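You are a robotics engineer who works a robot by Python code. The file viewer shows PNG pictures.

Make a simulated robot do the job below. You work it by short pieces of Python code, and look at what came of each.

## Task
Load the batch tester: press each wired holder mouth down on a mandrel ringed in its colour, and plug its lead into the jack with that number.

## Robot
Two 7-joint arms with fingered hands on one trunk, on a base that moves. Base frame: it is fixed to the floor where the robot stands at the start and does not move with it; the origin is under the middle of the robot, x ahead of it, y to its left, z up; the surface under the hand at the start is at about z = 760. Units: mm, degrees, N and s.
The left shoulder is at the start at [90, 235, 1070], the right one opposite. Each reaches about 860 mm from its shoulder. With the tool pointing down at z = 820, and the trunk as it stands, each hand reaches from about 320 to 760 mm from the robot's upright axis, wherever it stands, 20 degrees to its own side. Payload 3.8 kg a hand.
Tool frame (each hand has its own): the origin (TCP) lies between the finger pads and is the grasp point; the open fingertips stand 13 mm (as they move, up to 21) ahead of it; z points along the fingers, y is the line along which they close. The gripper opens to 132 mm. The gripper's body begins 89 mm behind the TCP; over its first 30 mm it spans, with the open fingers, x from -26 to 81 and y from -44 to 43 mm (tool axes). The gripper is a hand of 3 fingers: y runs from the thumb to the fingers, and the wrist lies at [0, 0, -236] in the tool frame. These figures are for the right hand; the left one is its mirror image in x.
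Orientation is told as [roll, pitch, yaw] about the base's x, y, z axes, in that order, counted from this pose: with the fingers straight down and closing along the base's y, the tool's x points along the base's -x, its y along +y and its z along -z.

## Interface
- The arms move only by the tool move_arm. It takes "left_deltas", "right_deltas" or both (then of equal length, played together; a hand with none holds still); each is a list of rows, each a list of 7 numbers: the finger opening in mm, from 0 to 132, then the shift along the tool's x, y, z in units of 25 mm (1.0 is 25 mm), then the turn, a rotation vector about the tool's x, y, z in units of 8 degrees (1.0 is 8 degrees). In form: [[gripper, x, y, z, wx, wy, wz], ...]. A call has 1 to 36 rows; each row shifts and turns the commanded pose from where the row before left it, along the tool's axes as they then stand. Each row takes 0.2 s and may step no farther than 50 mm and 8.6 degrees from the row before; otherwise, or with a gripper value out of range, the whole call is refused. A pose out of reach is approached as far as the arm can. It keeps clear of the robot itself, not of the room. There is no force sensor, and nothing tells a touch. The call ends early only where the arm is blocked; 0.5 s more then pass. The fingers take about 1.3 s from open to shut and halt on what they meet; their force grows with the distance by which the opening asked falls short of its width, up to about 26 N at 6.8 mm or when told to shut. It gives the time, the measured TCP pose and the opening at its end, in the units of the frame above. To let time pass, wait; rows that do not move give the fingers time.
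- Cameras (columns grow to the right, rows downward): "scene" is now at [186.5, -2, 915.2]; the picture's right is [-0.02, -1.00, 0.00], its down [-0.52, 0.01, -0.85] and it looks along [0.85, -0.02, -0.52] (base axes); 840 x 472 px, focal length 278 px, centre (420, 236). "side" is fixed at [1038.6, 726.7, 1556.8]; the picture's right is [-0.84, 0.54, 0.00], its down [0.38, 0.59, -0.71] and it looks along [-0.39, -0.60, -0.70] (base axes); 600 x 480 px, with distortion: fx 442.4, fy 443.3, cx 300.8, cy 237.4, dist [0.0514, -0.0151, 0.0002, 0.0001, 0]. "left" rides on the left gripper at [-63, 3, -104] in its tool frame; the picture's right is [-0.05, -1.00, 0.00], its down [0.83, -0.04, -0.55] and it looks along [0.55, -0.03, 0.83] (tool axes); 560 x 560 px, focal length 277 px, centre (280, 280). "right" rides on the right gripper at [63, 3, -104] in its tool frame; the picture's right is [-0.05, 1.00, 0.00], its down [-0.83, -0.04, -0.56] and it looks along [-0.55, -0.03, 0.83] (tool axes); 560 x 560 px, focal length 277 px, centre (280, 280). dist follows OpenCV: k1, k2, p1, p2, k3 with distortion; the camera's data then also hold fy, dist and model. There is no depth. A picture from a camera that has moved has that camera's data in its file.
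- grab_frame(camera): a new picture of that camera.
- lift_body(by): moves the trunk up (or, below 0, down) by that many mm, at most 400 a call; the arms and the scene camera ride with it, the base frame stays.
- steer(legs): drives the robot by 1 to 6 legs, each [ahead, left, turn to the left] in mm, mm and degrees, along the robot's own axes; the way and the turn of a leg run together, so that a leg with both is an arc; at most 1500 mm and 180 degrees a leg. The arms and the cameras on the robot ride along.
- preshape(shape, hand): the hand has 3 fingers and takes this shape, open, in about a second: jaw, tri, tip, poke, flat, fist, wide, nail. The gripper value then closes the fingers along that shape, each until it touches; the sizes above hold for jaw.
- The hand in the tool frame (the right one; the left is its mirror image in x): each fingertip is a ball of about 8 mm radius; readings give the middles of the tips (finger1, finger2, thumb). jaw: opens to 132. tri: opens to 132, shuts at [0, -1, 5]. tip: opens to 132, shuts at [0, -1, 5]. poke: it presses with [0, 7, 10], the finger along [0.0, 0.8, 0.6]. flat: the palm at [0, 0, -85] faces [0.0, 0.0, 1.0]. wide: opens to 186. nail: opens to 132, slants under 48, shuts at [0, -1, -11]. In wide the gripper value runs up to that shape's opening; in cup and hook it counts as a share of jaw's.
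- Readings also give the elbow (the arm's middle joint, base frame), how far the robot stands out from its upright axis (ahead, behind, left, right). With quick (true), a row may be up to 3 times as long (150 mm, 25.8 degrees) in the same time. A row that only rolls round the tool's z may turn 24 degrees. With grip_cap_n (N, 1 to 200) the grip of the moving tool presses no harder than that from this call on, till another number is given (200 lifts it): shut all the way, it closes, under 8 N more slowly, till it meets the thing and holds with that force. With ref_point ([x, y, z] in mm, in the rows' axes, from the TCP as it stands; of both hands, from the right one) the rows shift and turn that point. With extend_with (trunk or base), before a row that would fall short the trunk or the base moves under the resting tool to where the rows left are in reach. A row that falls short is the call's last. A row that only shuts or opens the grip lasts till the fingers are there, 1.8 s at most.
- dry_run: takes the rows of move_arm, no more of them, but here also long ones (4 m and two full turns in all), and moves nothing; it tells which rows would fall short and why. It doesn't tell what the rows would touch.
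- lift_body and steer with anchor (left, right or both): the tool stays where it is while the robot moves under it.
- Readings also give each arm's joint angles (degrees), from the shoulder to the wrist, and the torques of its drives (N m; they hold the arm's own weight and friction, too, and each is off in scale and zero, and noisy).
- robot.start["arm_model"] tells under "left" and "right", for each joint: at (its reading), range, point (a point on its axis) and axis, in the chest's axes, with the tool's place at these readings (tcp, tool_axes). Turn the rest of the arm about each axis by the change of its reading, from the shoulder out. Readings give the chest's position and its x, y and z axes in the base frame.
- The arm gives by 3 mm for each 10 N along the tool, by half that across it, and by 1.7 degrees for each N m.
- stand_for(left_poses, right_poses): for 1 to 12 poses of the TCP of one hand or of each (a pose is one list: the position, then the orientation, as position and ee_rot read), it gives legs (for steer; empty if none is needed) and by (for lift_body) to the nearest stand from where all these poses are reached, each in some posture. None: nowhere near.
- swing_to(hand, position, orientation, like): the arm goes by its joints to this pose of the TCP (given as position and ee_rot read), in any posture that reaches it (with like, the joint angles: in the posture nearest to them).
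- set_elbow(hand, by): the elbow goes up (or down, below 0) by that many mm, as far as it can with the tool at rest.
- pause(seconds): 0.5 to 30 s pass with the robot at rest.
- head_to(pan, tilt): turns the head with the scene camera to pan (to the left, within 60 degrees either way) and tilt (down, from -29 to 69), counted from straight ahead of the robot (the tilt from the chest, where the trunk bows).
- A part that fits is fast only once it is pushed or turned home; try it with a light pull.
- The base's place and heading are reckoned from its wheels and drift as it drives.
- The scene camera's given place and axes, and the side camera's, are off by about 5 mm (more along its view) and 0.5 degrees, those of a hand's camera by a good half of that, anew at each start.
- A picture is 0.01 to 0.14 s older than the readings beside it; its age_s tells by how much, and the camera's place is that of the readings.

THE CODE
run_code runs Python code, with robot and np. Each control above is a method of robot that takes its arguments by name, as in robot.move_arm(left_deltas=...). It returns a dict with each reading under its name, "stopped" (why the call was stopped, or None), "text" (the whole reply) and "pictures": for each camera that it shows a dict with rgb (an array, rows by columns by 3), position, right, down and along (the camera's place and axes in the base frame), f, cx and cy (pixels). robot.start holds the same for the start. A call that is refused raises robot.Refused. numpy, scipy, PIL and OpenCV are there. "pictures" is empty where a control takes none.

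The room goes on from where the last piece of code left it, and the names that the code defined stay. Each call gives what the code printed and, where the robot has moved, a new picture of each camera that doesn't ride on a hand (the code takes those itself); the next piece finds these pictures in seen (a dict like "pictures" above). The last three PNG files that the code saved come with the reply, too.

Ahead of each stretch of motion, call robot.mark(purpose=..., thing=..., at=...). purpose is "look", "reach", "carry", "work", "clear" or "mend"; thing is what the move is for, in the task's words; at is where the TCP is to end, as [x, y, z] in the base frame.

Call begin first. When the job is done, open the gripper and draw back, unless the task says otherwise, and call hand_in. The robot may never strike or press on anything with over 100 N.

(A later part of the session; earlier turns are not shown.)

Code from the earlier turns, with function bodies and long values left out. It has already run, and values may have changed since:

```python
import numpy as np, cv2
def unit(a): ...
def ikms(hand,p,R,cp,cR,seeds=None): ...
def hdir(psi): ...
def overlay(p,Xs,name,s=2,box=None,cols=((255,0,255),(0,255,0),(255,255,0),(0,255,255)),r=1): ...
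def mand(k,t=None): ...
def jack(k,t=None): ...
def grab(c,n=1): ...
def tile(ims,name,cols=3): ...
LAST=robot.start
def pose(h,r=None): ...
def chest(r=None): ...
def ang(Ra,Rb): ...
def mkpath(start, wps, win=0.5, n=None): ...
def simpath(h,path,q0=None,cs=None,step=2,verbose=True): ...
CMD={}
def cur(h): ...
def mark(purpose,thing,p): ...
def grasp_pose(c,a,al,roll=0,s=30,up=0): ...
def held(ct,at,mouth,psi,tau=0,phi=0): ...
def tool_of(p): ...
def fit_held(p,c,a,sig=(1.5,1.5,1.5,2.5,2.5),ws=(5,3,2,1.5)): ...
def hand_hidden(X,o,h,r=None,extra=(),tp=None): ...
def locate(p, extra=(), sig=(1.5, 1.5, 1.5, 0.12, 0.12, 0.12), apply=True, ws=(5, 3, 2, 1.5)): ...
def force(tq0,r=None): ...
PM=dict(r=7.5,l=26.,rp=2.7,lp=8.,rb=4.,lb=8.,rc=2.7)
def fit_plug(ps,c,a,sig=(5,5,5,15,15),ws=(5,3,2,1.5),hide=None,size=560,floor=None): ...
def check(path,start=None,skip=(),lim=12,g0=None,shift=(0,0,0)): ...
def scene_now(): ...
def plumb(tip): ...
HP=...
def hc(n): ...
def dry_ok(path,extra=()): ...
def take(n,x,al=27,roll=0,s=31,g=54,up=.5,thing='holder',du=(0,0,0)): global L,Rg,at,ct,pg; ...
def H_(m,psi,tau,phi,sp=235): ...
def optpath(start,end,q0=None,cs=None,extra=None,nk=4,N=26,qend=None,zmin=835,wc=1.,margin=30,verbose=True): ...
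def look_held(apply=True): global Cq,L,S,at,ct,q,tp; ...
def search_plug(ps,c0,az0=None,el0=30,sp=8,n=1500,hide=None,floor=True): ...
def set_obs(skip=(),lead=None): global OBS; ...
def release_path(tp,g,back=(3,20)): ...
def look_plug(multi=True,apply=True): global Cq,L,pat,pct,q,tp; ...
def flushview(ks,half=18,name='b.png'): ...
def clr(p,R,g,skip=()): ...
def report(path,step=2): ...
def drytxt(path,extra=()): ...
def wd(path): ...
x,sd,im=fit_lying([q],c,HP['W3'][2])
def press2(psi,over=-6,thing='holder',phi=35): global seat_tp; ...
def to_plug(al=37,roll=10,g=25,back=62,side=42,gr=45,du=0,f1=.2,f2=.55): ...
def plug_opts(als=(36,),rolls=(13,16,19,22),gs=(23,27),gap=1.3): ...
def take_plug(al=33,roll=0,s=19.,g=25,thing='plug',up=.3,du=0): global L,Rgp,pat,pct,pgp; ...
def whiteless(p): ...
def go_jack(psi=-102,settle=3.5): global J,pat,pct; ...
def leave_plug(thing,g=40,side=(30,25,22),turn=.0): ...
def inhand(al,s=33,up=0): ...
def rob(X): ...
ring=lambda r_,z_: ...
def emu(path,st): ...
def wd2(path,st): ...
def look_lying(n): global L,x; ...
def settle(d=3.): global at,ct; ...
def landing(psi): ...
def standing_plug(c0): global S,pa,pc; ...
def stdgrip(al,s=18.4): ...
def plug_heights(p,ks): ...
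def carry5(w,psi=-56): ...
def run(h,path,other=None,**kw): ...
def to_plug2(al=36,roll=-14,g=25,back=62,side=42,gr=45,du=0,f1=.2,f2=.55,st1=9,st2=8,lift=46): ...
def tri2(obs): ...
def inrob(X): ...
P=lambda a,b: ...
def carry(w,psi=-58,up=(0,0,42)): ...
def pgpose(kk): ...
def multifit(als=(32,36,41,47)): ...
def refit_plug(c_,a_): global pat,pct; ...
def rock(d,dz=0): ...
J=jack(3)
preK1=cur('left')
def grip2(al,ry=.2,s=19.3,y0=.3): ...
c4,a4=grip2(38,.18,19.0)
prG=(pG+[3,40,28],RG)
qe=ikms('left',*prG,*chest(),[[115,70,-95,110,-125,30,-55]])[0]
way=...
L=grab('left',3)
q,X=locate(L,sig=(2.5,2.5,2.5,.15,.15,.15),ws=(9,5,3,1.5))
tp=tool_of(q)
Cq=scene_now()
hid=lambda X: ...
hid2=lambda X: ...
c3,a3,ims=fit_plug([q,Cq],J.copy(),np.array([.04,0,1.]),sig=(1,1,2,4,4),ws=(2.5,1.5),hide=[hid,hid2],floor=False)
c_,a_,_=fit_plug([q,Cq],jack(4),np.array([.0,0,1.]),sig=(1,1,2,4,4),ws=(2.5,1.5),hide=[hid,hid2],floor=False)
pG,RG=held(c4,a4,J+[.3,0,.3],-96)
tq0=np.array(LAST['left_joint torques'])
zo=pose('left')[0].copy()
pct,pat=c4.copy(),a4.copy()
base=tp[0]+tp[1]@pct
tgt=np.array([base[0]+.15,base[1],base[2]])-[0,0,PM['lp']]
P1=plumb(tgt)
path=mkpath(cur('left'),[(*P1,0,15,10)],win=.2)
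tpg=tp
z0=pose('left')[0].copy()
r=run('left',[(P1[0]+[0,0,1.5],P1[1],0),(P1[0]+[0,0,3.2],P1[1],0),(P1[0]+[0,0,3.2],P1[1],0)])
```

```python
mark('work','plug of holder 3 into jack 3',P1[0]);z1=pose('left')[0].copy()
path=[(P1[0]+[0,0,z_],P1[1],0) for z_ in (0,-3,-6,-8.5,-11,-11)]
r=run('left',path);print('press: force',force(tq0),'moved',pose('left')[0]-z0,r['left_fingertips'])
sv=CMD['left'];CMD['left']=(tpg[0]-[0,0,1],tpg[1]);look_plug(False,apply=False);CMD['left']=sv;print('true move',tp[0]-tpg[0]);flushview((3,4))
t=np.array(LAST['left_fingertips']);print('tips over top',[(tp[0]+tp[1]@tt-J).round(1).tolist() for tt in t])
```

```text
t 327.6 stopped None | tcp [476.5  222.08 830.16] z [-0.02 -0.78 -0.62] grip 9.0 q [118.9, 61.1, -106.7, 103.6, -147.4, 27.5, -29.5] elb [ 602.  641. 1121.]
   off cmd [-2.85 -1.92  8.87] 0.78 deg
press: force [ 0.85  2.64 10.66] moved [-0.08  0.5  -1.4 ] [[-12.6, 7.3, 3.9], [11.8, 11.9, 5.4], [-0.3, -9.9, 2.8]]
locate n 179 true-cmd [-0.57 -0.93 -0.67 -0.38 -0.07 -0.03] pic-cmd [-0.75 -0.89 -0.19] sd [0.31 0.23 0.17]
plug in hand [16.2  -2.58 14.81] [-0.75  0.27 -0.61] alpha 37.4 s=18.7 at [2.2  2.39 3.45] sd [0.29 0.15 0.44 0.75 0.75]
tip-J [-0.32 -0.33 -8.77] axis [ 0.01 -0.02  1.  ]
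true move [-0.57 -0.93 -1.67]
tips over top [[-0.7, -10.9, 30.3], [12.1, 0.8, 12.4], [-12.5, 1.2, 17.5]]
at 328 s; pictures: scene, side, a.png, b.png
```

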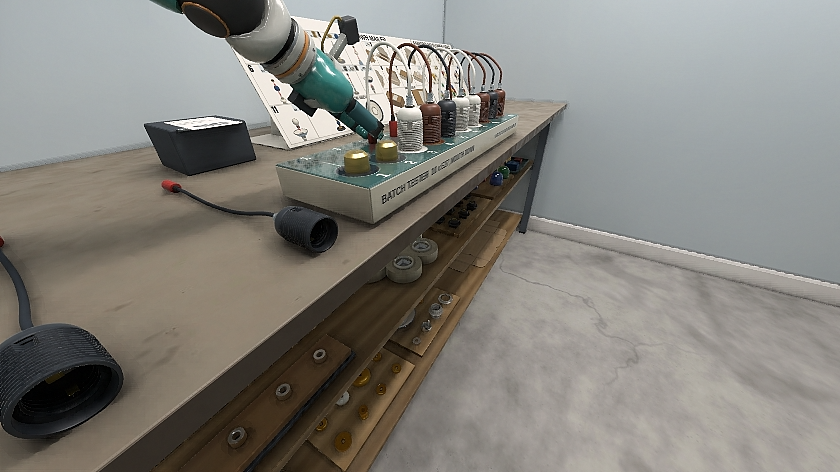

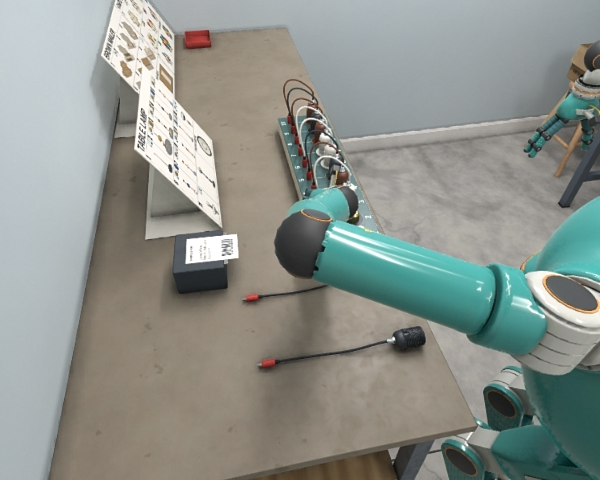

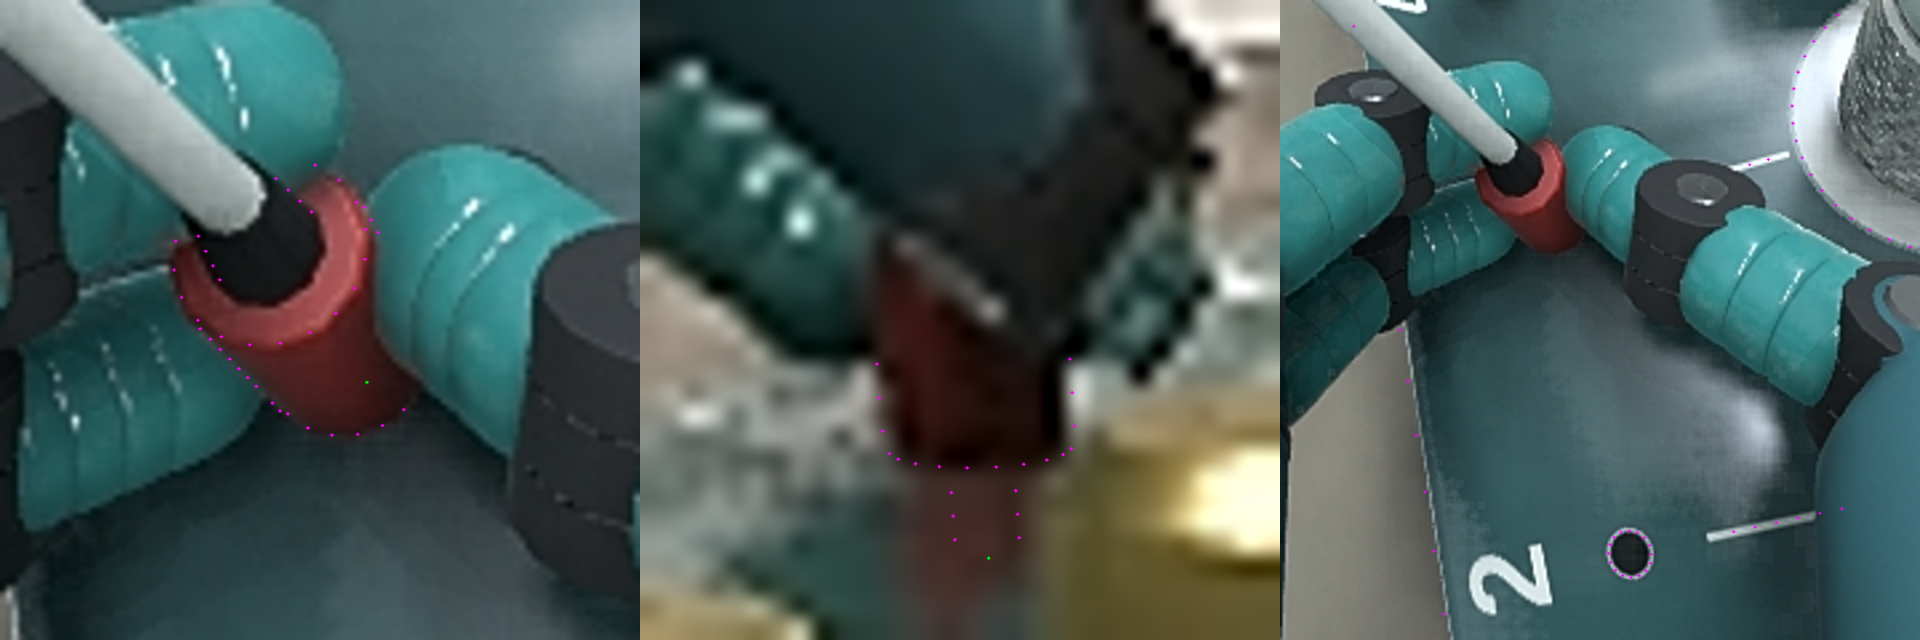

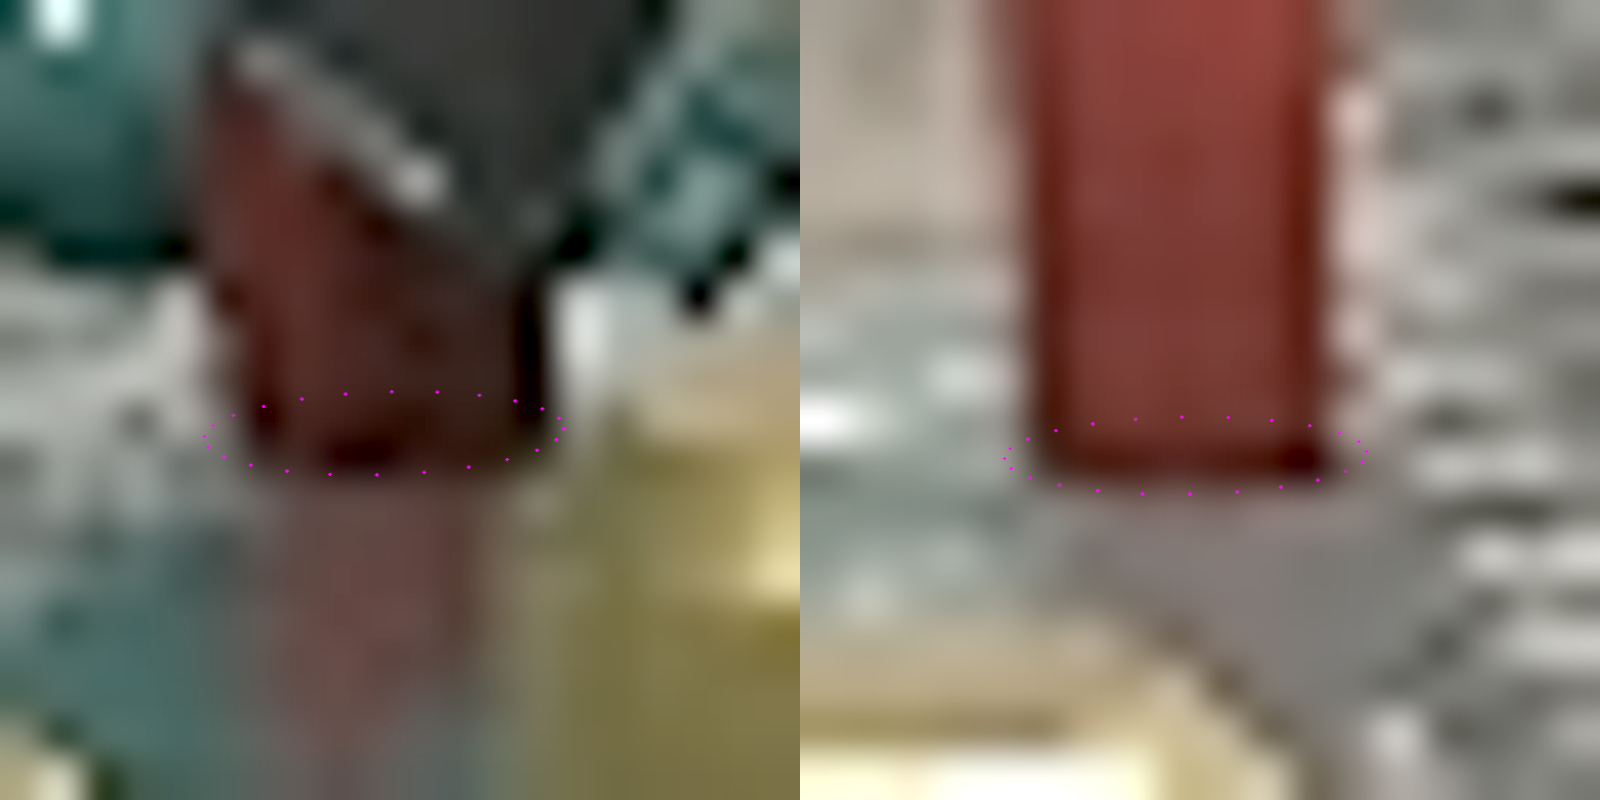

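```python
path1,pn,Rn=release_path(tp,28);pn=pn+[0,0,.3]
back=(pn+[3,40,26],Rn)
path=path1+mkpath((pn,Rn),[(*back,28,120)],win=.35);set_obs();check(path[3:],start=(pn,Rn),g0=28)
mark('clear','plug of holder 3',back[0]);r=run('left',path)
L=grab('left',3);q,X=locate(L,sig=(2.5,2.5,2.5,.15,.15,.15),ws=(9,5,3,1.5));tp=tool_of(q);Cq=scene_now()
for kk in (4,3):
    c3,a3,ims=fit_plug([q,Cq],jack(kk),np.array([.02,0,1.]),sig=(1,1,2,4,4),ws=(2.5,1.5),hide=[hid,hid2],floor=False);print(kk,'base-J',c3-jack(kk))
tile([overlay(q,[X],None,1.0)]+ims,'a.png')
```

```text
hand clearance {'tester': (6.0, 0, [0, -23, 4]), 'm2': (8.7, 0, [11, -61, -40]), 'loop3': (2.8, 1, [-12, 22, 5]), 'plug3': (6.0, 0, [-12, 22, 5])}
t 330.0 stopped None | tcp [479.26 262.08 856.96] z [-0.03 -0.78 -0.63] grip 28.6 q [122.5, 68.9, -107.6, 113.3, -144.6, 29.7, -31.5] elb [ 610.  681. 1141.]
   off cmd [-3.1  -1.92 -0.24] 0.36 deg
locate n 220 true-cmd [-0.75 -1.13  0.73  0.01 -0.03 -0.08] pic-cmd [-0.84 -1.32  1.28] sd [0.37 0.24 0.16]
plug mid [480.55 161.74 822.48] axis [0.01 0.01 1.  ] az 52 el 89 tip [480.33 161.45 801.08] sd [0.12 0.37 0.37 0.59 1.25]
4 base-J [-0.89 -0.34  0.08]
plug mid [480.93 221.61 822.61] axis [ 0.01 -0.01  1.  ] az -28 el 89 tip [480.65 221.76 801.21] sd [0.11 0.27 0.39 0.52 0.94]
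3 base-J [-0.54 -0.2   0.21]
at 330 s; pictures: scene, side, a.png
```

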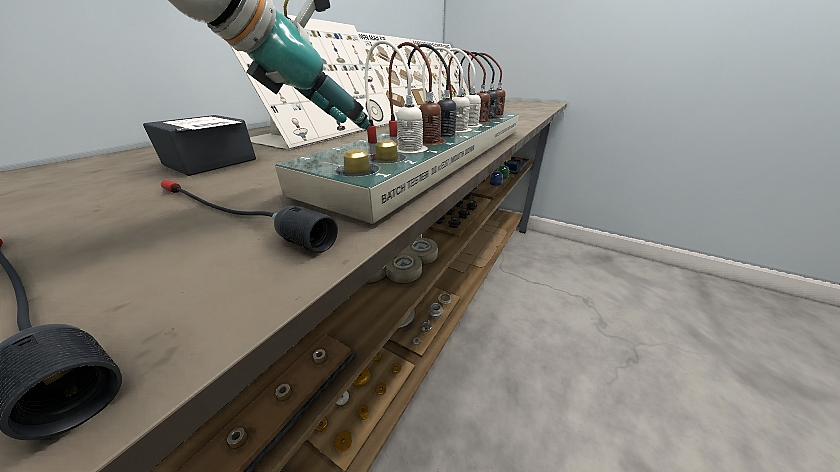

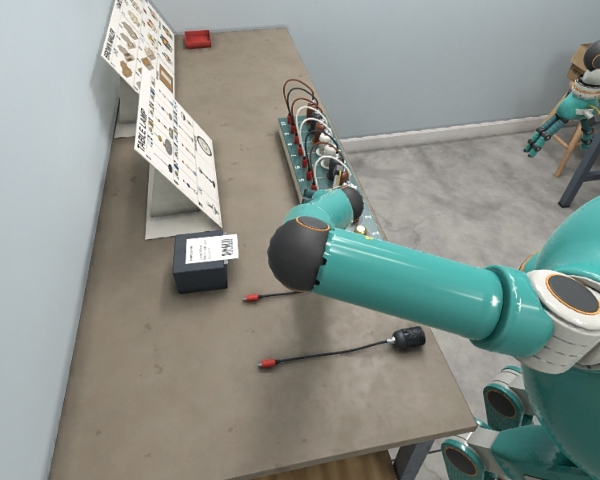

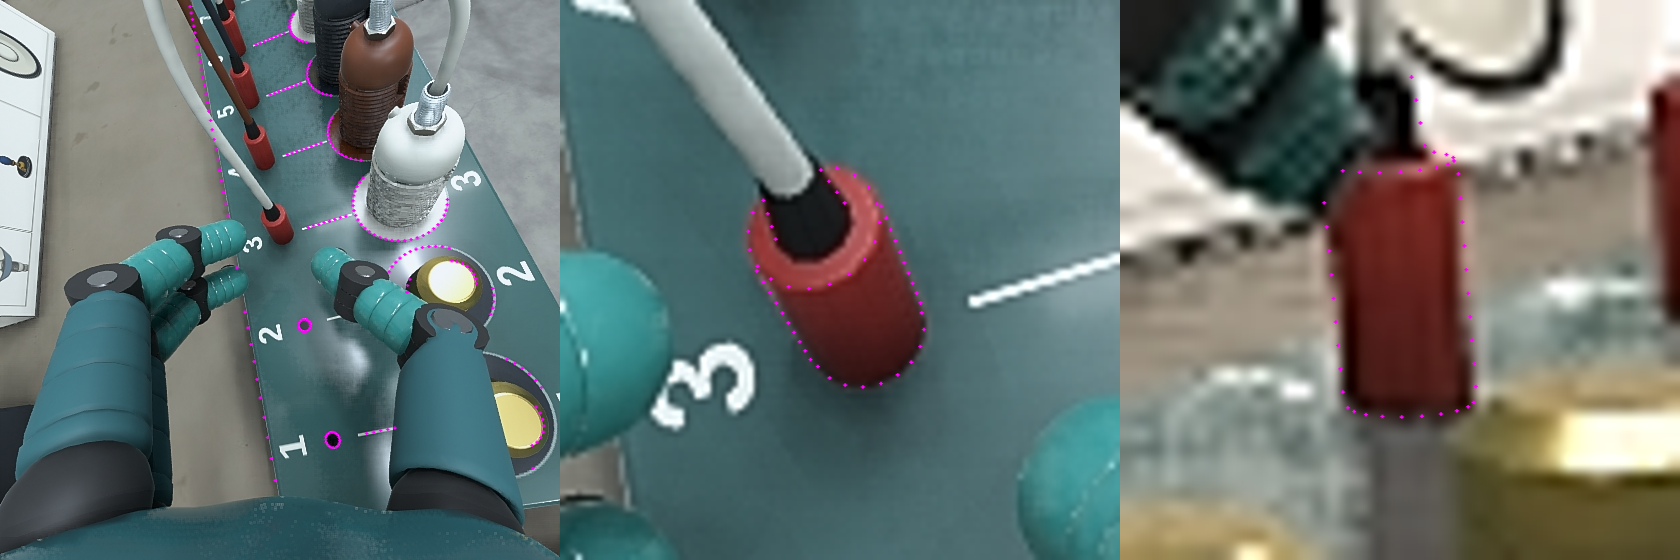

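```python
n='K1';HP['K1']=[369.1,437.9,-.1];al=27;roll=4;set_obs()
pg,Rg=grasp_pose(*hc(n),al,roll,31.5,.8);pg=pg+2*Rg[:,1]; pre=(pg-58*Rg[:,2],Rg)
qe=ikms('left',*pre,*chest(),[[130,78,-110,110,-50,55,10]])[0]
way,Q=optpath(cur('left'),(pre[0]+[4,-12,26],Rg),qend=qe[0],nk=3,zmin=880,margin=35,via=[0,0,25],verbose=False)
path=mkpath(cur('left'),[(p,R,46,220,42) for p,R in way]+[(*pre,46,110)],win=.5);check(path+[(pg,Rg,46)]);dry_ok(path,[(pg,Rg,46)])
mark('reach','black holder for mandrel 2',pg);r=run('left',path)
L=grab('left');q,X=locate(L,sig=(2.5,2.5,2.5,.15,.15,.15),ws=(9,5,3,1.5))
look_lying(n)
set_obs(skip=('K1',));p_,R_=grasp_pose(np.array([x[0],x[1],778.5]),hdir(x[3]),al,roll,31.5,.8);print(clr(p_+2*R_[:,1],R_,46))
```

```text
hand clearance {'K1': (2.2, 20, [0, -32, 4]), 'table': (3.7, 20, [-12, 31, 5]), 'tester': (4.8, 20, [-11, -59, -35])}
20 rows: every row is in reach
t 334.2 stopped None | tcp [426.12 444.18 833.16] z [-0.45 -0.07 -0.89] grip 45.6 q [124.4, 76.4, -106.4, 111.8, -53.7, 54.2, 10.7] elb [ 622.  719. 1157.]
   off cmd [-2.96  0.5  -1.94] 0.61 deg
locate n 95 true-cmd [-3.11 -0.44 -2.65 -0.07 -0.03  0.09] pic-cmd [-2.61  2.05 -1.19] sd [0.5  0.44 0.66]
[368.9  437.66 778.19  -0.1 ] [0.54 0.14 0.38 0.17]
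{'table': (3.5, [-12, 31, 5]), 'tester': (4.5, [-11, -59, -35])}
at 334 s; pictures: scene, side, a.png
```

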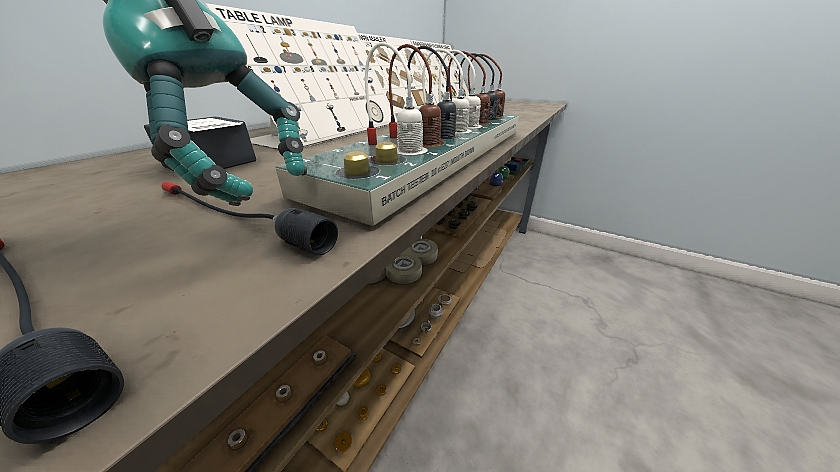

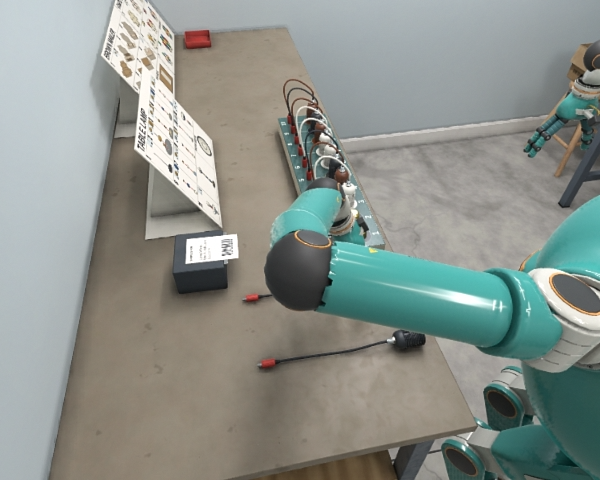

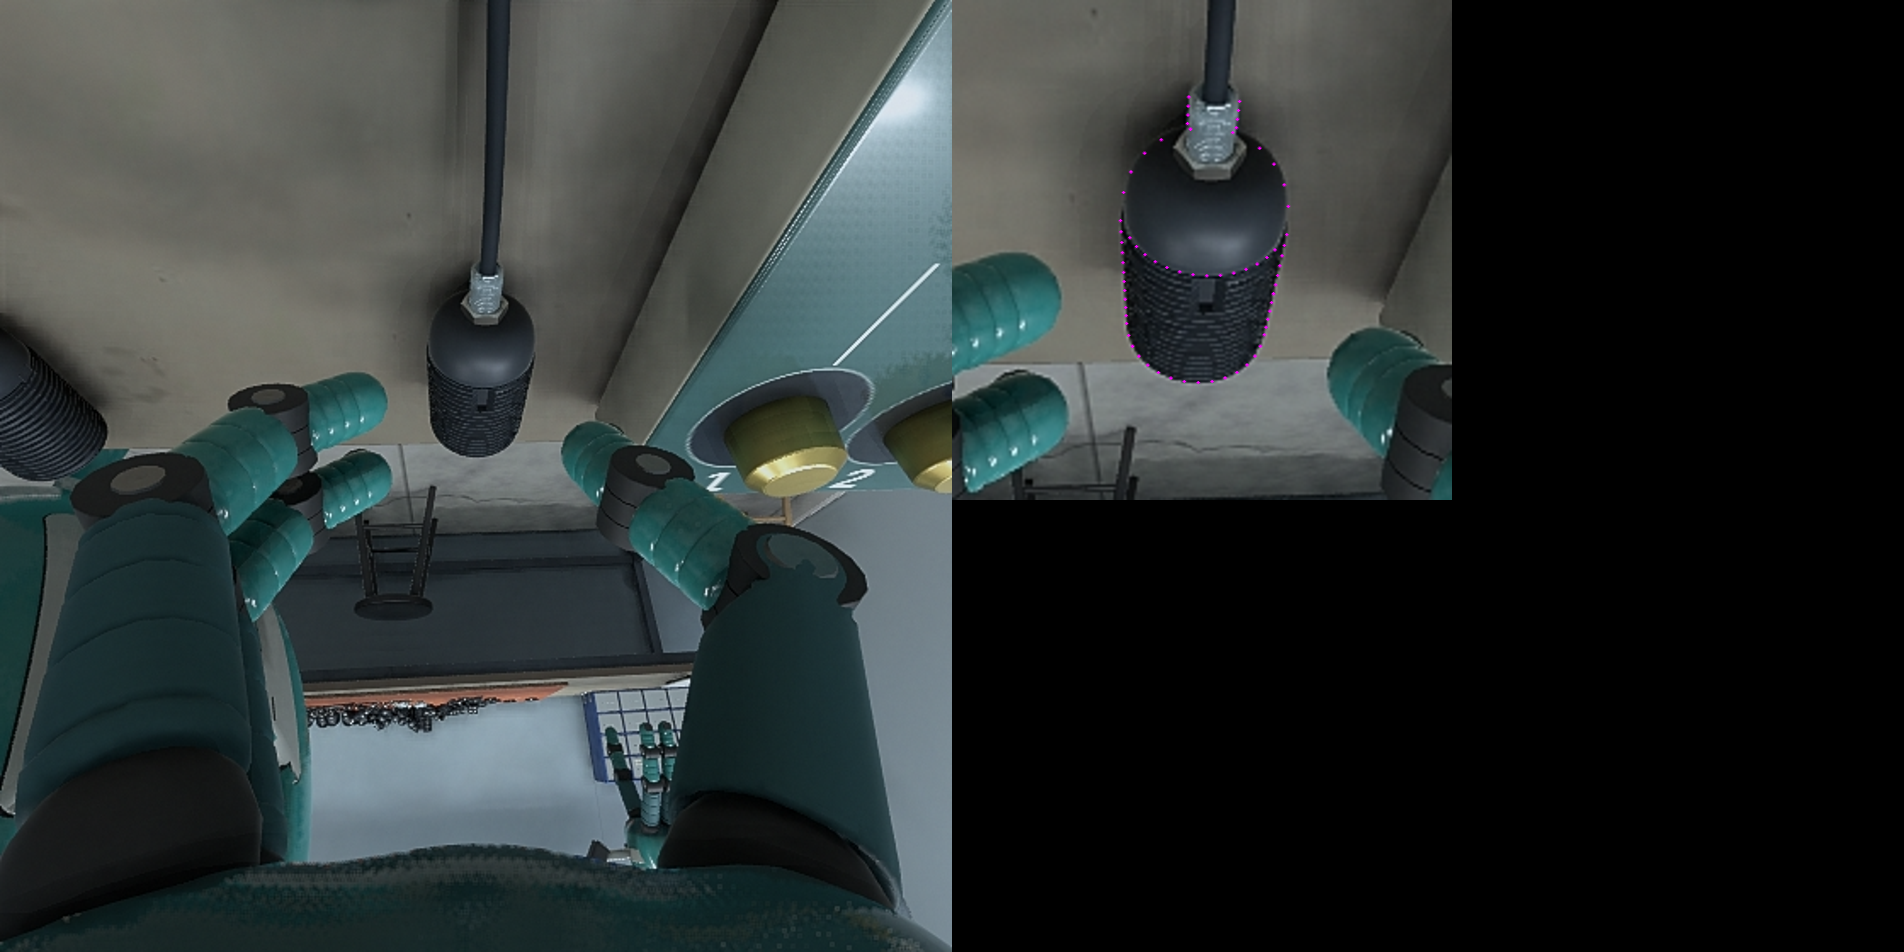

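```python
im=take('K1',x,27,5,31.5,46,up=.9,thing='black holder for mandrel 2',du=(0,2.3,0))
tile([overlay(L,[],None,1.3),im],'a.png')
k=2;M=mand(k);J=jack(k);set_obs();settle(2)
w=[H_([432,442,885],-5,72,0),H_([470,412,950],-18,48,12),H_([480,362,958],-29,32,24),H_([464,324,922],-38,23,31,200)]
path=carry(w,up=(14,5,42))
report(path);print(wd(path));check(path);simpath('left',path,step=2);print(drytxt(path,[H_(M+[0,0,-7],-58,0,0)[:3]]))
```

```text
hand clearance {'tester': (5.9, 4, [-11, -59, -35]), 'table': (3.1, 4, [-12, 31, 5])}
7 rows: every row is in reach
t 336.7 stopped None | tcp [401.38 440.87 785.16] z [-0.45 -0.08 -0.89] grip 29.9 q [119.7, 71.9, -107.8, 112.8, -58.6, 46.2, 13.5] elb [ 619.  696. 1136.]
   off cmd [-1.15  0.6   1.64] 0.44 deg
[[-12.0, 24.1, 4.9], [12.3, 23.4, 5.4], [-0.6, -22.5, 4.5]]
held change [-1.28  1.41  1.55  1.15  2.1 ] sd [0.61 0.1  0.71 0.42 0.2 ] -> [25.98  0.3  22.05] [-0.88 -0.04 -0.47] alpha 28.1 mid [-0.45 -0.8   7.9 ]
0 [404. 441. 787.] tau 87 az -2 plug [561. 434. 550.] tester 71
2 [424. 444. 835.] tau 84 az -2 plug [583. 439. 601.] tester 90
4 [461. 441. 903.] tau 71 az 0 plug [634. 441. 686.] box 75
6 [477. 431. 942.] tau 59 az 5 plug [655. 442. 742.] box 60
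8 [488. 417. 974.] tau 47 az 12 plug [665. 449. 790.] box 58
10 [490. 387. 985.] tau 36 az 19 plug [658. 438. 817.] box 55
12 [477. 349. 965.] tau 26 az 28 plug [626. 419. 812.] box 74
14 [453. 327. 918.] tau 19 az 34 plug [586. 409. 774.] tester 77
16 [432. 316. 881.] tau 15 az 38 plug [554. 404. 742.] tester 47
18 [418. 303. 871.] tau 11 az 36 plug [540. 384. 737.] tester 26
20 [412. 297. 870.] tau 10 az 35 plug [535. 374. 737.] tester 21
[419, 416, 413, 385, 358, 343, 336, 334, 338, 347, 351]
hand clearance {'table': (5.1, 0, [-12, 23, 5]), 'tester': (8.0, 0, [-11, -57, -35])}
1 [410. 443. 805.] [ 121.   74. -107.  113.  -57.   49.   12.] e0.0 ('tester', 'cam', 71) [ 621.  709. 1145.]
3 [444. 444. 872.] [ 132.   78. -106.  114.  -60.   60.   19.] e0.0 ('tester', 'cam', 142) [ 615.  731. 1184.]
5 [470. 437. 924.] [ 142.   80. -106.  119.  -70.   66.   28.] e0.0 ('trunk', 'upper', 186) [ 607.  747. 1213.]
7 [484. 425. 960.] [ 147.   82. -105.  126.  -84.   68.   38.] e0.0 ('trunk', 'upper', 186) [ 601.  759. 1228.]
9 [490. 403. 981.] [ 149.   79. -105.  130. -100.   71.   46.] e0.0 ('trunk', 'fore', 183) [ 594.  745. 1238.]
11 [487. 369. 981.] [ 148.   71. -107.  133. -117.   74.   52.] e0.0 ('trunk', 'fore', 156) [ 581.  704. 1242.]
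13 [465. 335. 943.] [ 142.   59. -112.  132. -135.   79.   57.] e0.0 ('trunk', 'fore', 133) [ 562.  640. 1224.]
15 [441. 322. 896.] [ 136.   50. -116.  131. -146.   83.   61.] e0.0 ('mand', 'hand', 94) [ 543.  593. 1195.]
17 [424. 310. 874.] [ 136.   45. -120.  129. -151.   82.   61.] e0.0 ('mand', 'hand', 72) [ 526.  571. 1187.]
19 [413. 298. 870.] [ 138.   42. -123.  127. -152.   78.   59.] e0.0 ('mand', 'hand', 67) [ 511.  562. 1196.]
20 [412. 297. 870.] [ 140.   41. -124.  127. -152.   77.   61.] e0.0 ('mand', 'hand', 67) [ 504.  559. 1203.]
every row is in reach
at 337 s; pictures: scene, side, a.png
```

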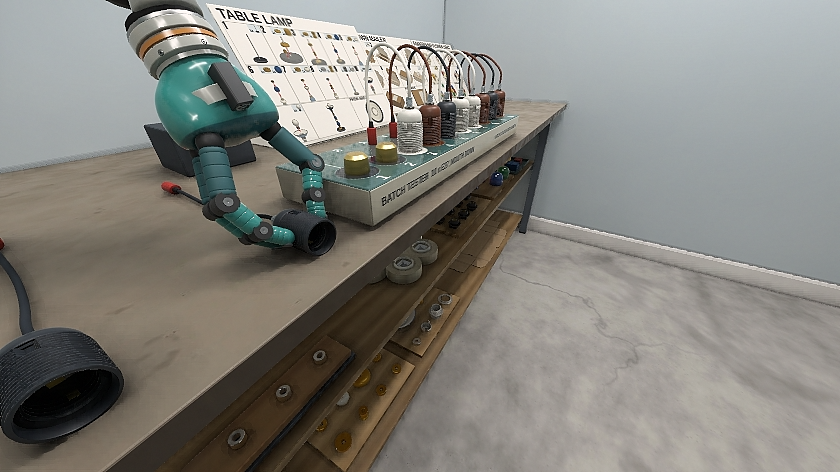

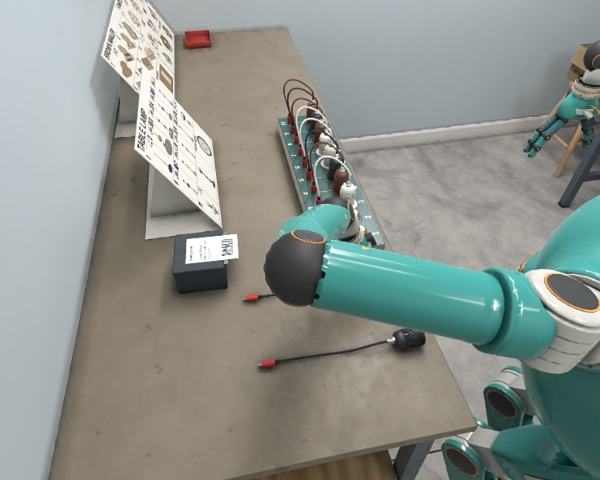

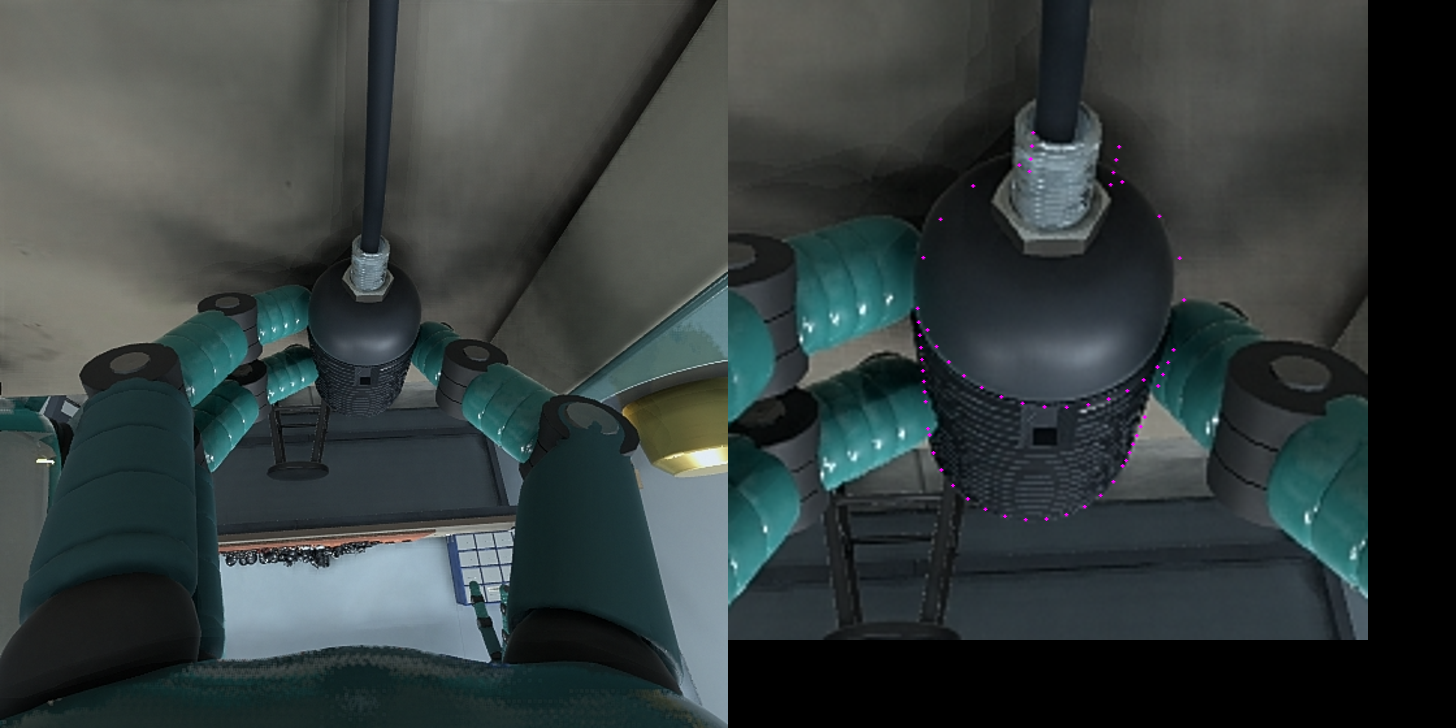

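```python
ct,at,im=fit_held(L,np.array([26.2,0.3,22.6]),unit(np.array([-.885,0,-.465])),sig=(2,2,2,3,3));ct,at,im=fit_held(L,ct,at);tile([im],'a.png')
```

```text
held change [-0.31 -0.26 -0.38 -0.47  0.39] sd [0.49 0.08 0.57 0.37 0.15] -> [26.    0.25 22.01] [-0.89 -0.01 -0.46] alpha 27.3 mid [-0.67  0.04  8.27]
held change [-0.05  0.   -0.06  0.03 -0.01] sd [0.47 0.08 0.53 0.36 0.15] -> [25.94  0.25 21.96] [-0.89 -0.01 -0.46] alpha 27.3 mid [-0.72  0.04  8.21]
at 337 s; pictures: a.png
```

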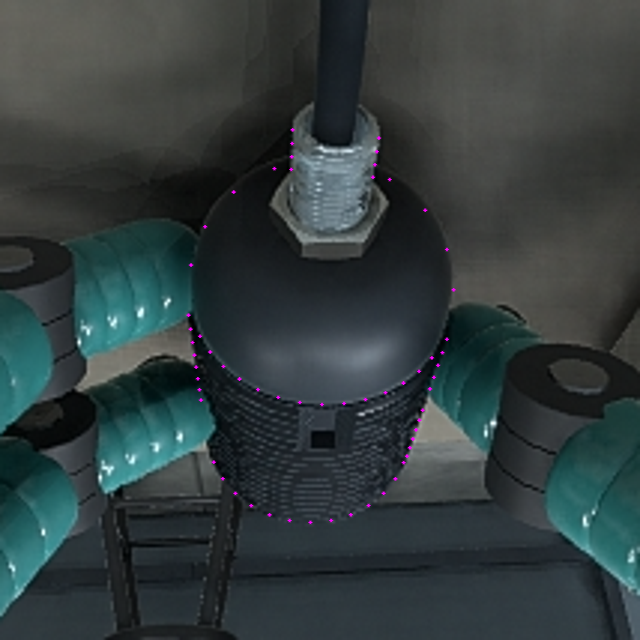

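```python
settle(3)
w=[H_([432,442,885],-5,72,0),H_([470,412,950],-18,48,12),H_([480,362,958],-29,32,24),H_([464,324,922],-38,23,31,200)]
path=carry(w,up=(14,5,42));dry_ok(path)
mark('carry','black holder to mandrel 2',held(ct,at,M+[0,0,1],-58)[0]);r=run('left',path);print(r['left_fingertips'])
look_held();tq0=np.array(LAST['left_joint torques'])
```

```text
21 rows: every row is in reach
t 341.2 stopped None | tcp [410.8  295.2  868.56] z [ 0.41 -0.77 -0.49] grip 30.0 q [136.3, 43.6, -119.0, 127.5, -151.6, 80.1, 53.5] elb [ 519.  566. 1181.]
   off cmd [-0.35 -1.19 -1.34] 0.25 deg
[[-12.0, 24.1, 4.9], [12.1, 21.9, 4.7], [-0.6, -22.5, 4.5]]
held change [-0.66  0.46  0.02 -1.45 -0.25] sd [0.45 0.08 0.51 0.38 0.16] -> [24.9   0.58 22.69] [-0.88 -0.   -0.48] alpha 28.8 mid [-1.38  0.51  8.23]
locate n 199 true-cmd [ 1.8   1.16  0.45 -0.22 -0.1   0.17] pic-cmd [0.43 1.17 0.58] sd [0.34 0.35 0.28]
mouth-M [ 6.01  6.62 28.48] axis [0.16 0.09 0.98]
at 341 s; pictures: scene, side, a.png, b.png
```

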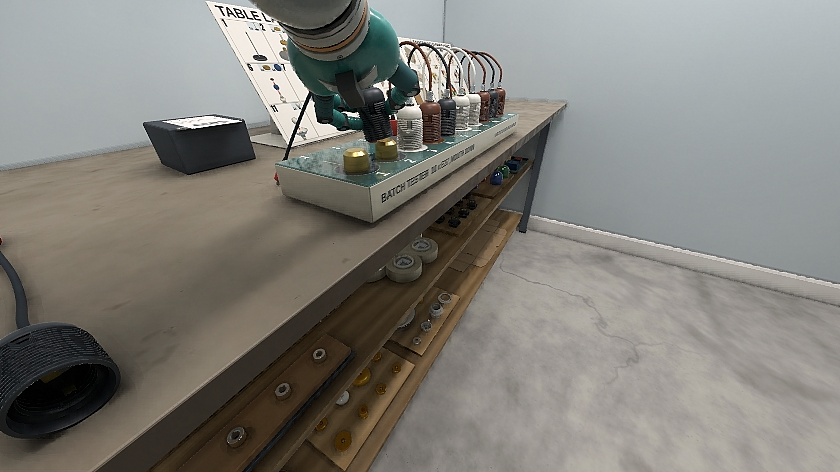

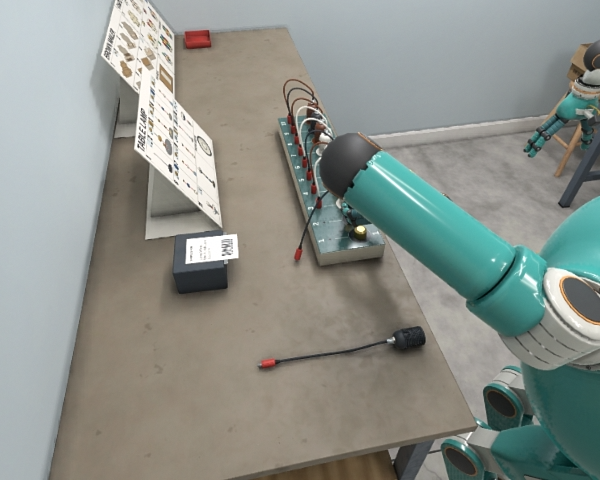

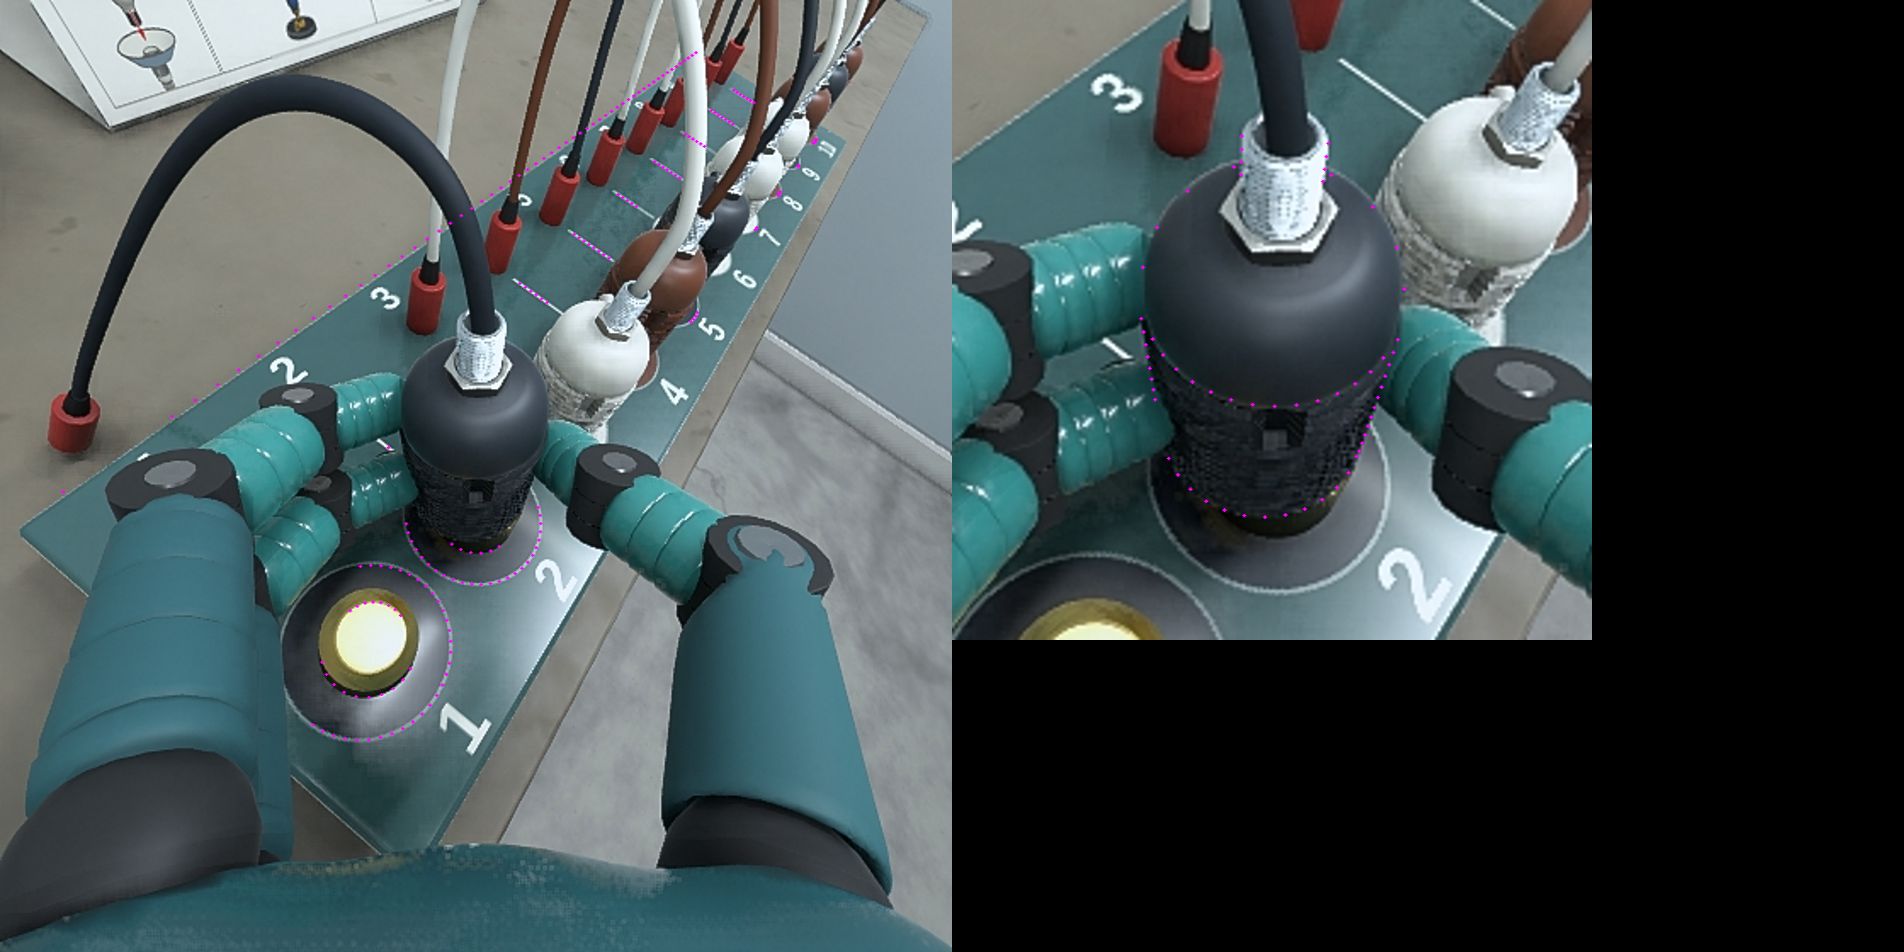

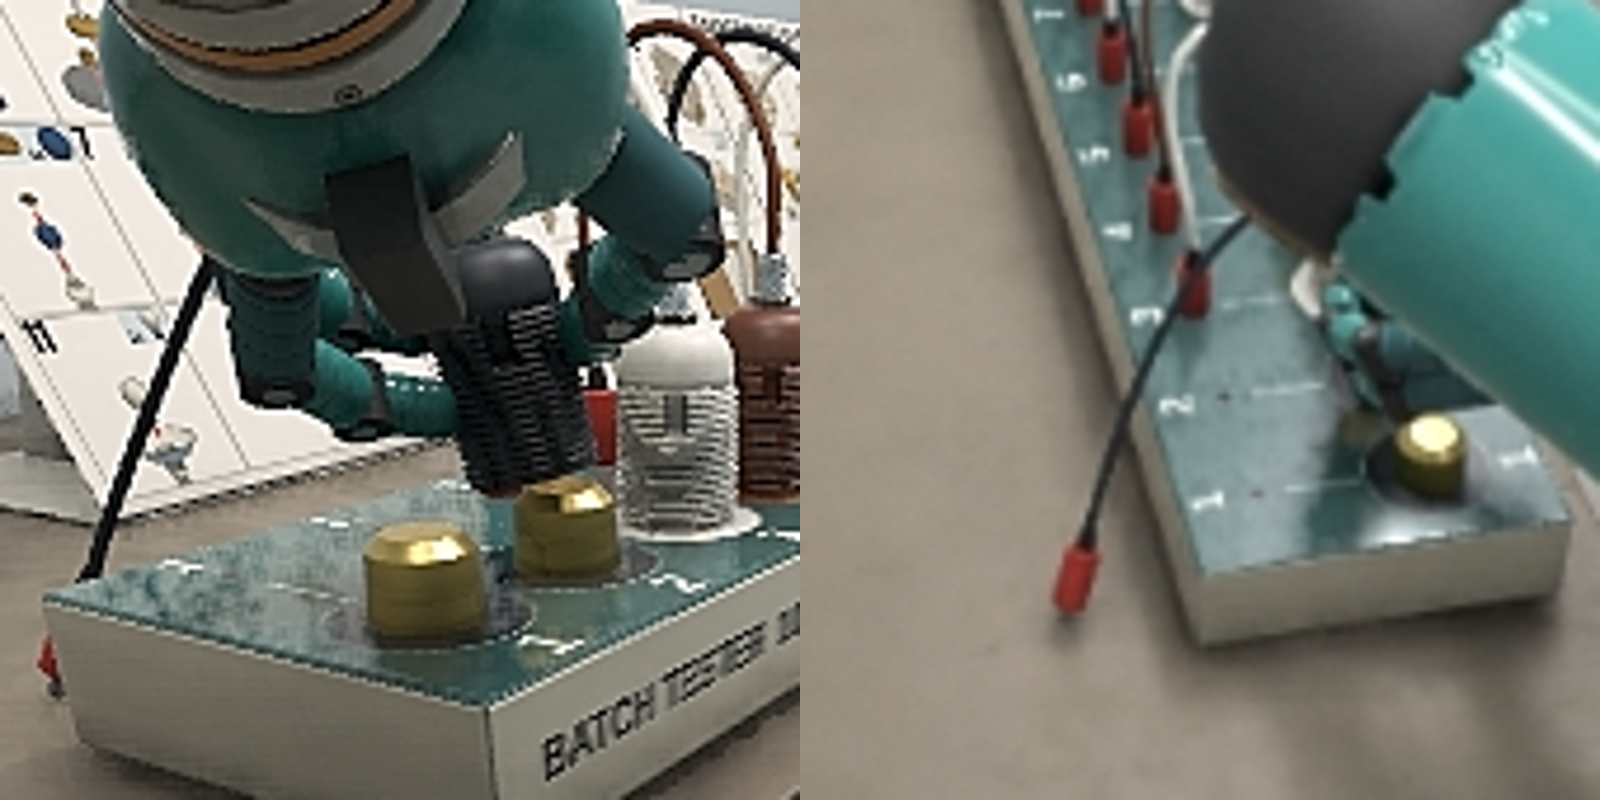

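```python
press2(-58,-9.5,'black holder onto mandrel 2')
q_seat=q;S=grab('side',4)
pc,pa=search_plug([q,S],np.array([555,335,778.]),-140,57,10,1500,floor=False);pc,pa,ims=fit_plug([q,S],pc,pa,ws=(2,1.5));tile(ims,'c.png');print(pc,pa,'boot',pc+35*pa-M)
```

```text
11 rows: every row is in reach
t 343.6 stopped None | tcp [400.3  288.2  843.56] z [ 0.47 -0.75 -0.46] grip 30.4 q [133.1, 34.4, -121.6, 121.2, -151.2, 83.9, 48.7] elb [ 489.  532. 1166.]
   off cmd [-1.69 -0.1  10.9 ] 1.14 deg
force [-1.28  0.7  19.88] [[-12.0, 24.1, 4.9], [12.1, 21.9, 4.7], [0.5, -22.1, 4.4]]
held change [-1.2  -0.07 -0.27  0.32 -0.29] sd [0.45 0.1  0.55 0.38 0.19] -> [23.63  0.36 22.57] [-0.87  0.   -0.49] alpha 29.1 mid [-2.58  0.44  7.96]
locate n 192 true-cmd [ 0.56  0.19  1.07 -0.78 -0.14  0.16] pic-cmd [ 0.23 -1.06  0.19] sd [0.27 0.32 0.31]
mouth-M [ 0.74 -0.78  3.36] axis [-0.    0.02  1.  ]
seat 2 [0.6  0.46 3.15] [0.15 0.25 0.63]
[(np.float64(34.3), [554.0, 332.0, 779.0, -134.0, 56.0]), (np.float64(34.2), [554.0, 332.0, 779.0, -134.0, 56.0]), (np.float64(34.2), [554.0, 332.0, 779.0, -129.0, 57.0])]
plug mid [553.51 332.43 778.74] axis [-0.36 -0.41  0.84] az -132 el 57 tip [561.29 341.19 760.83] sd [0.36 0.16 0.38 1.03 0.93]
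[558.24 337.75 767.86] [-0.36 -0.41  0.84] boot [138.92  41.52 -12.25]
at 344 s; pictures: scene, side, a.png, b.png, c.png
```

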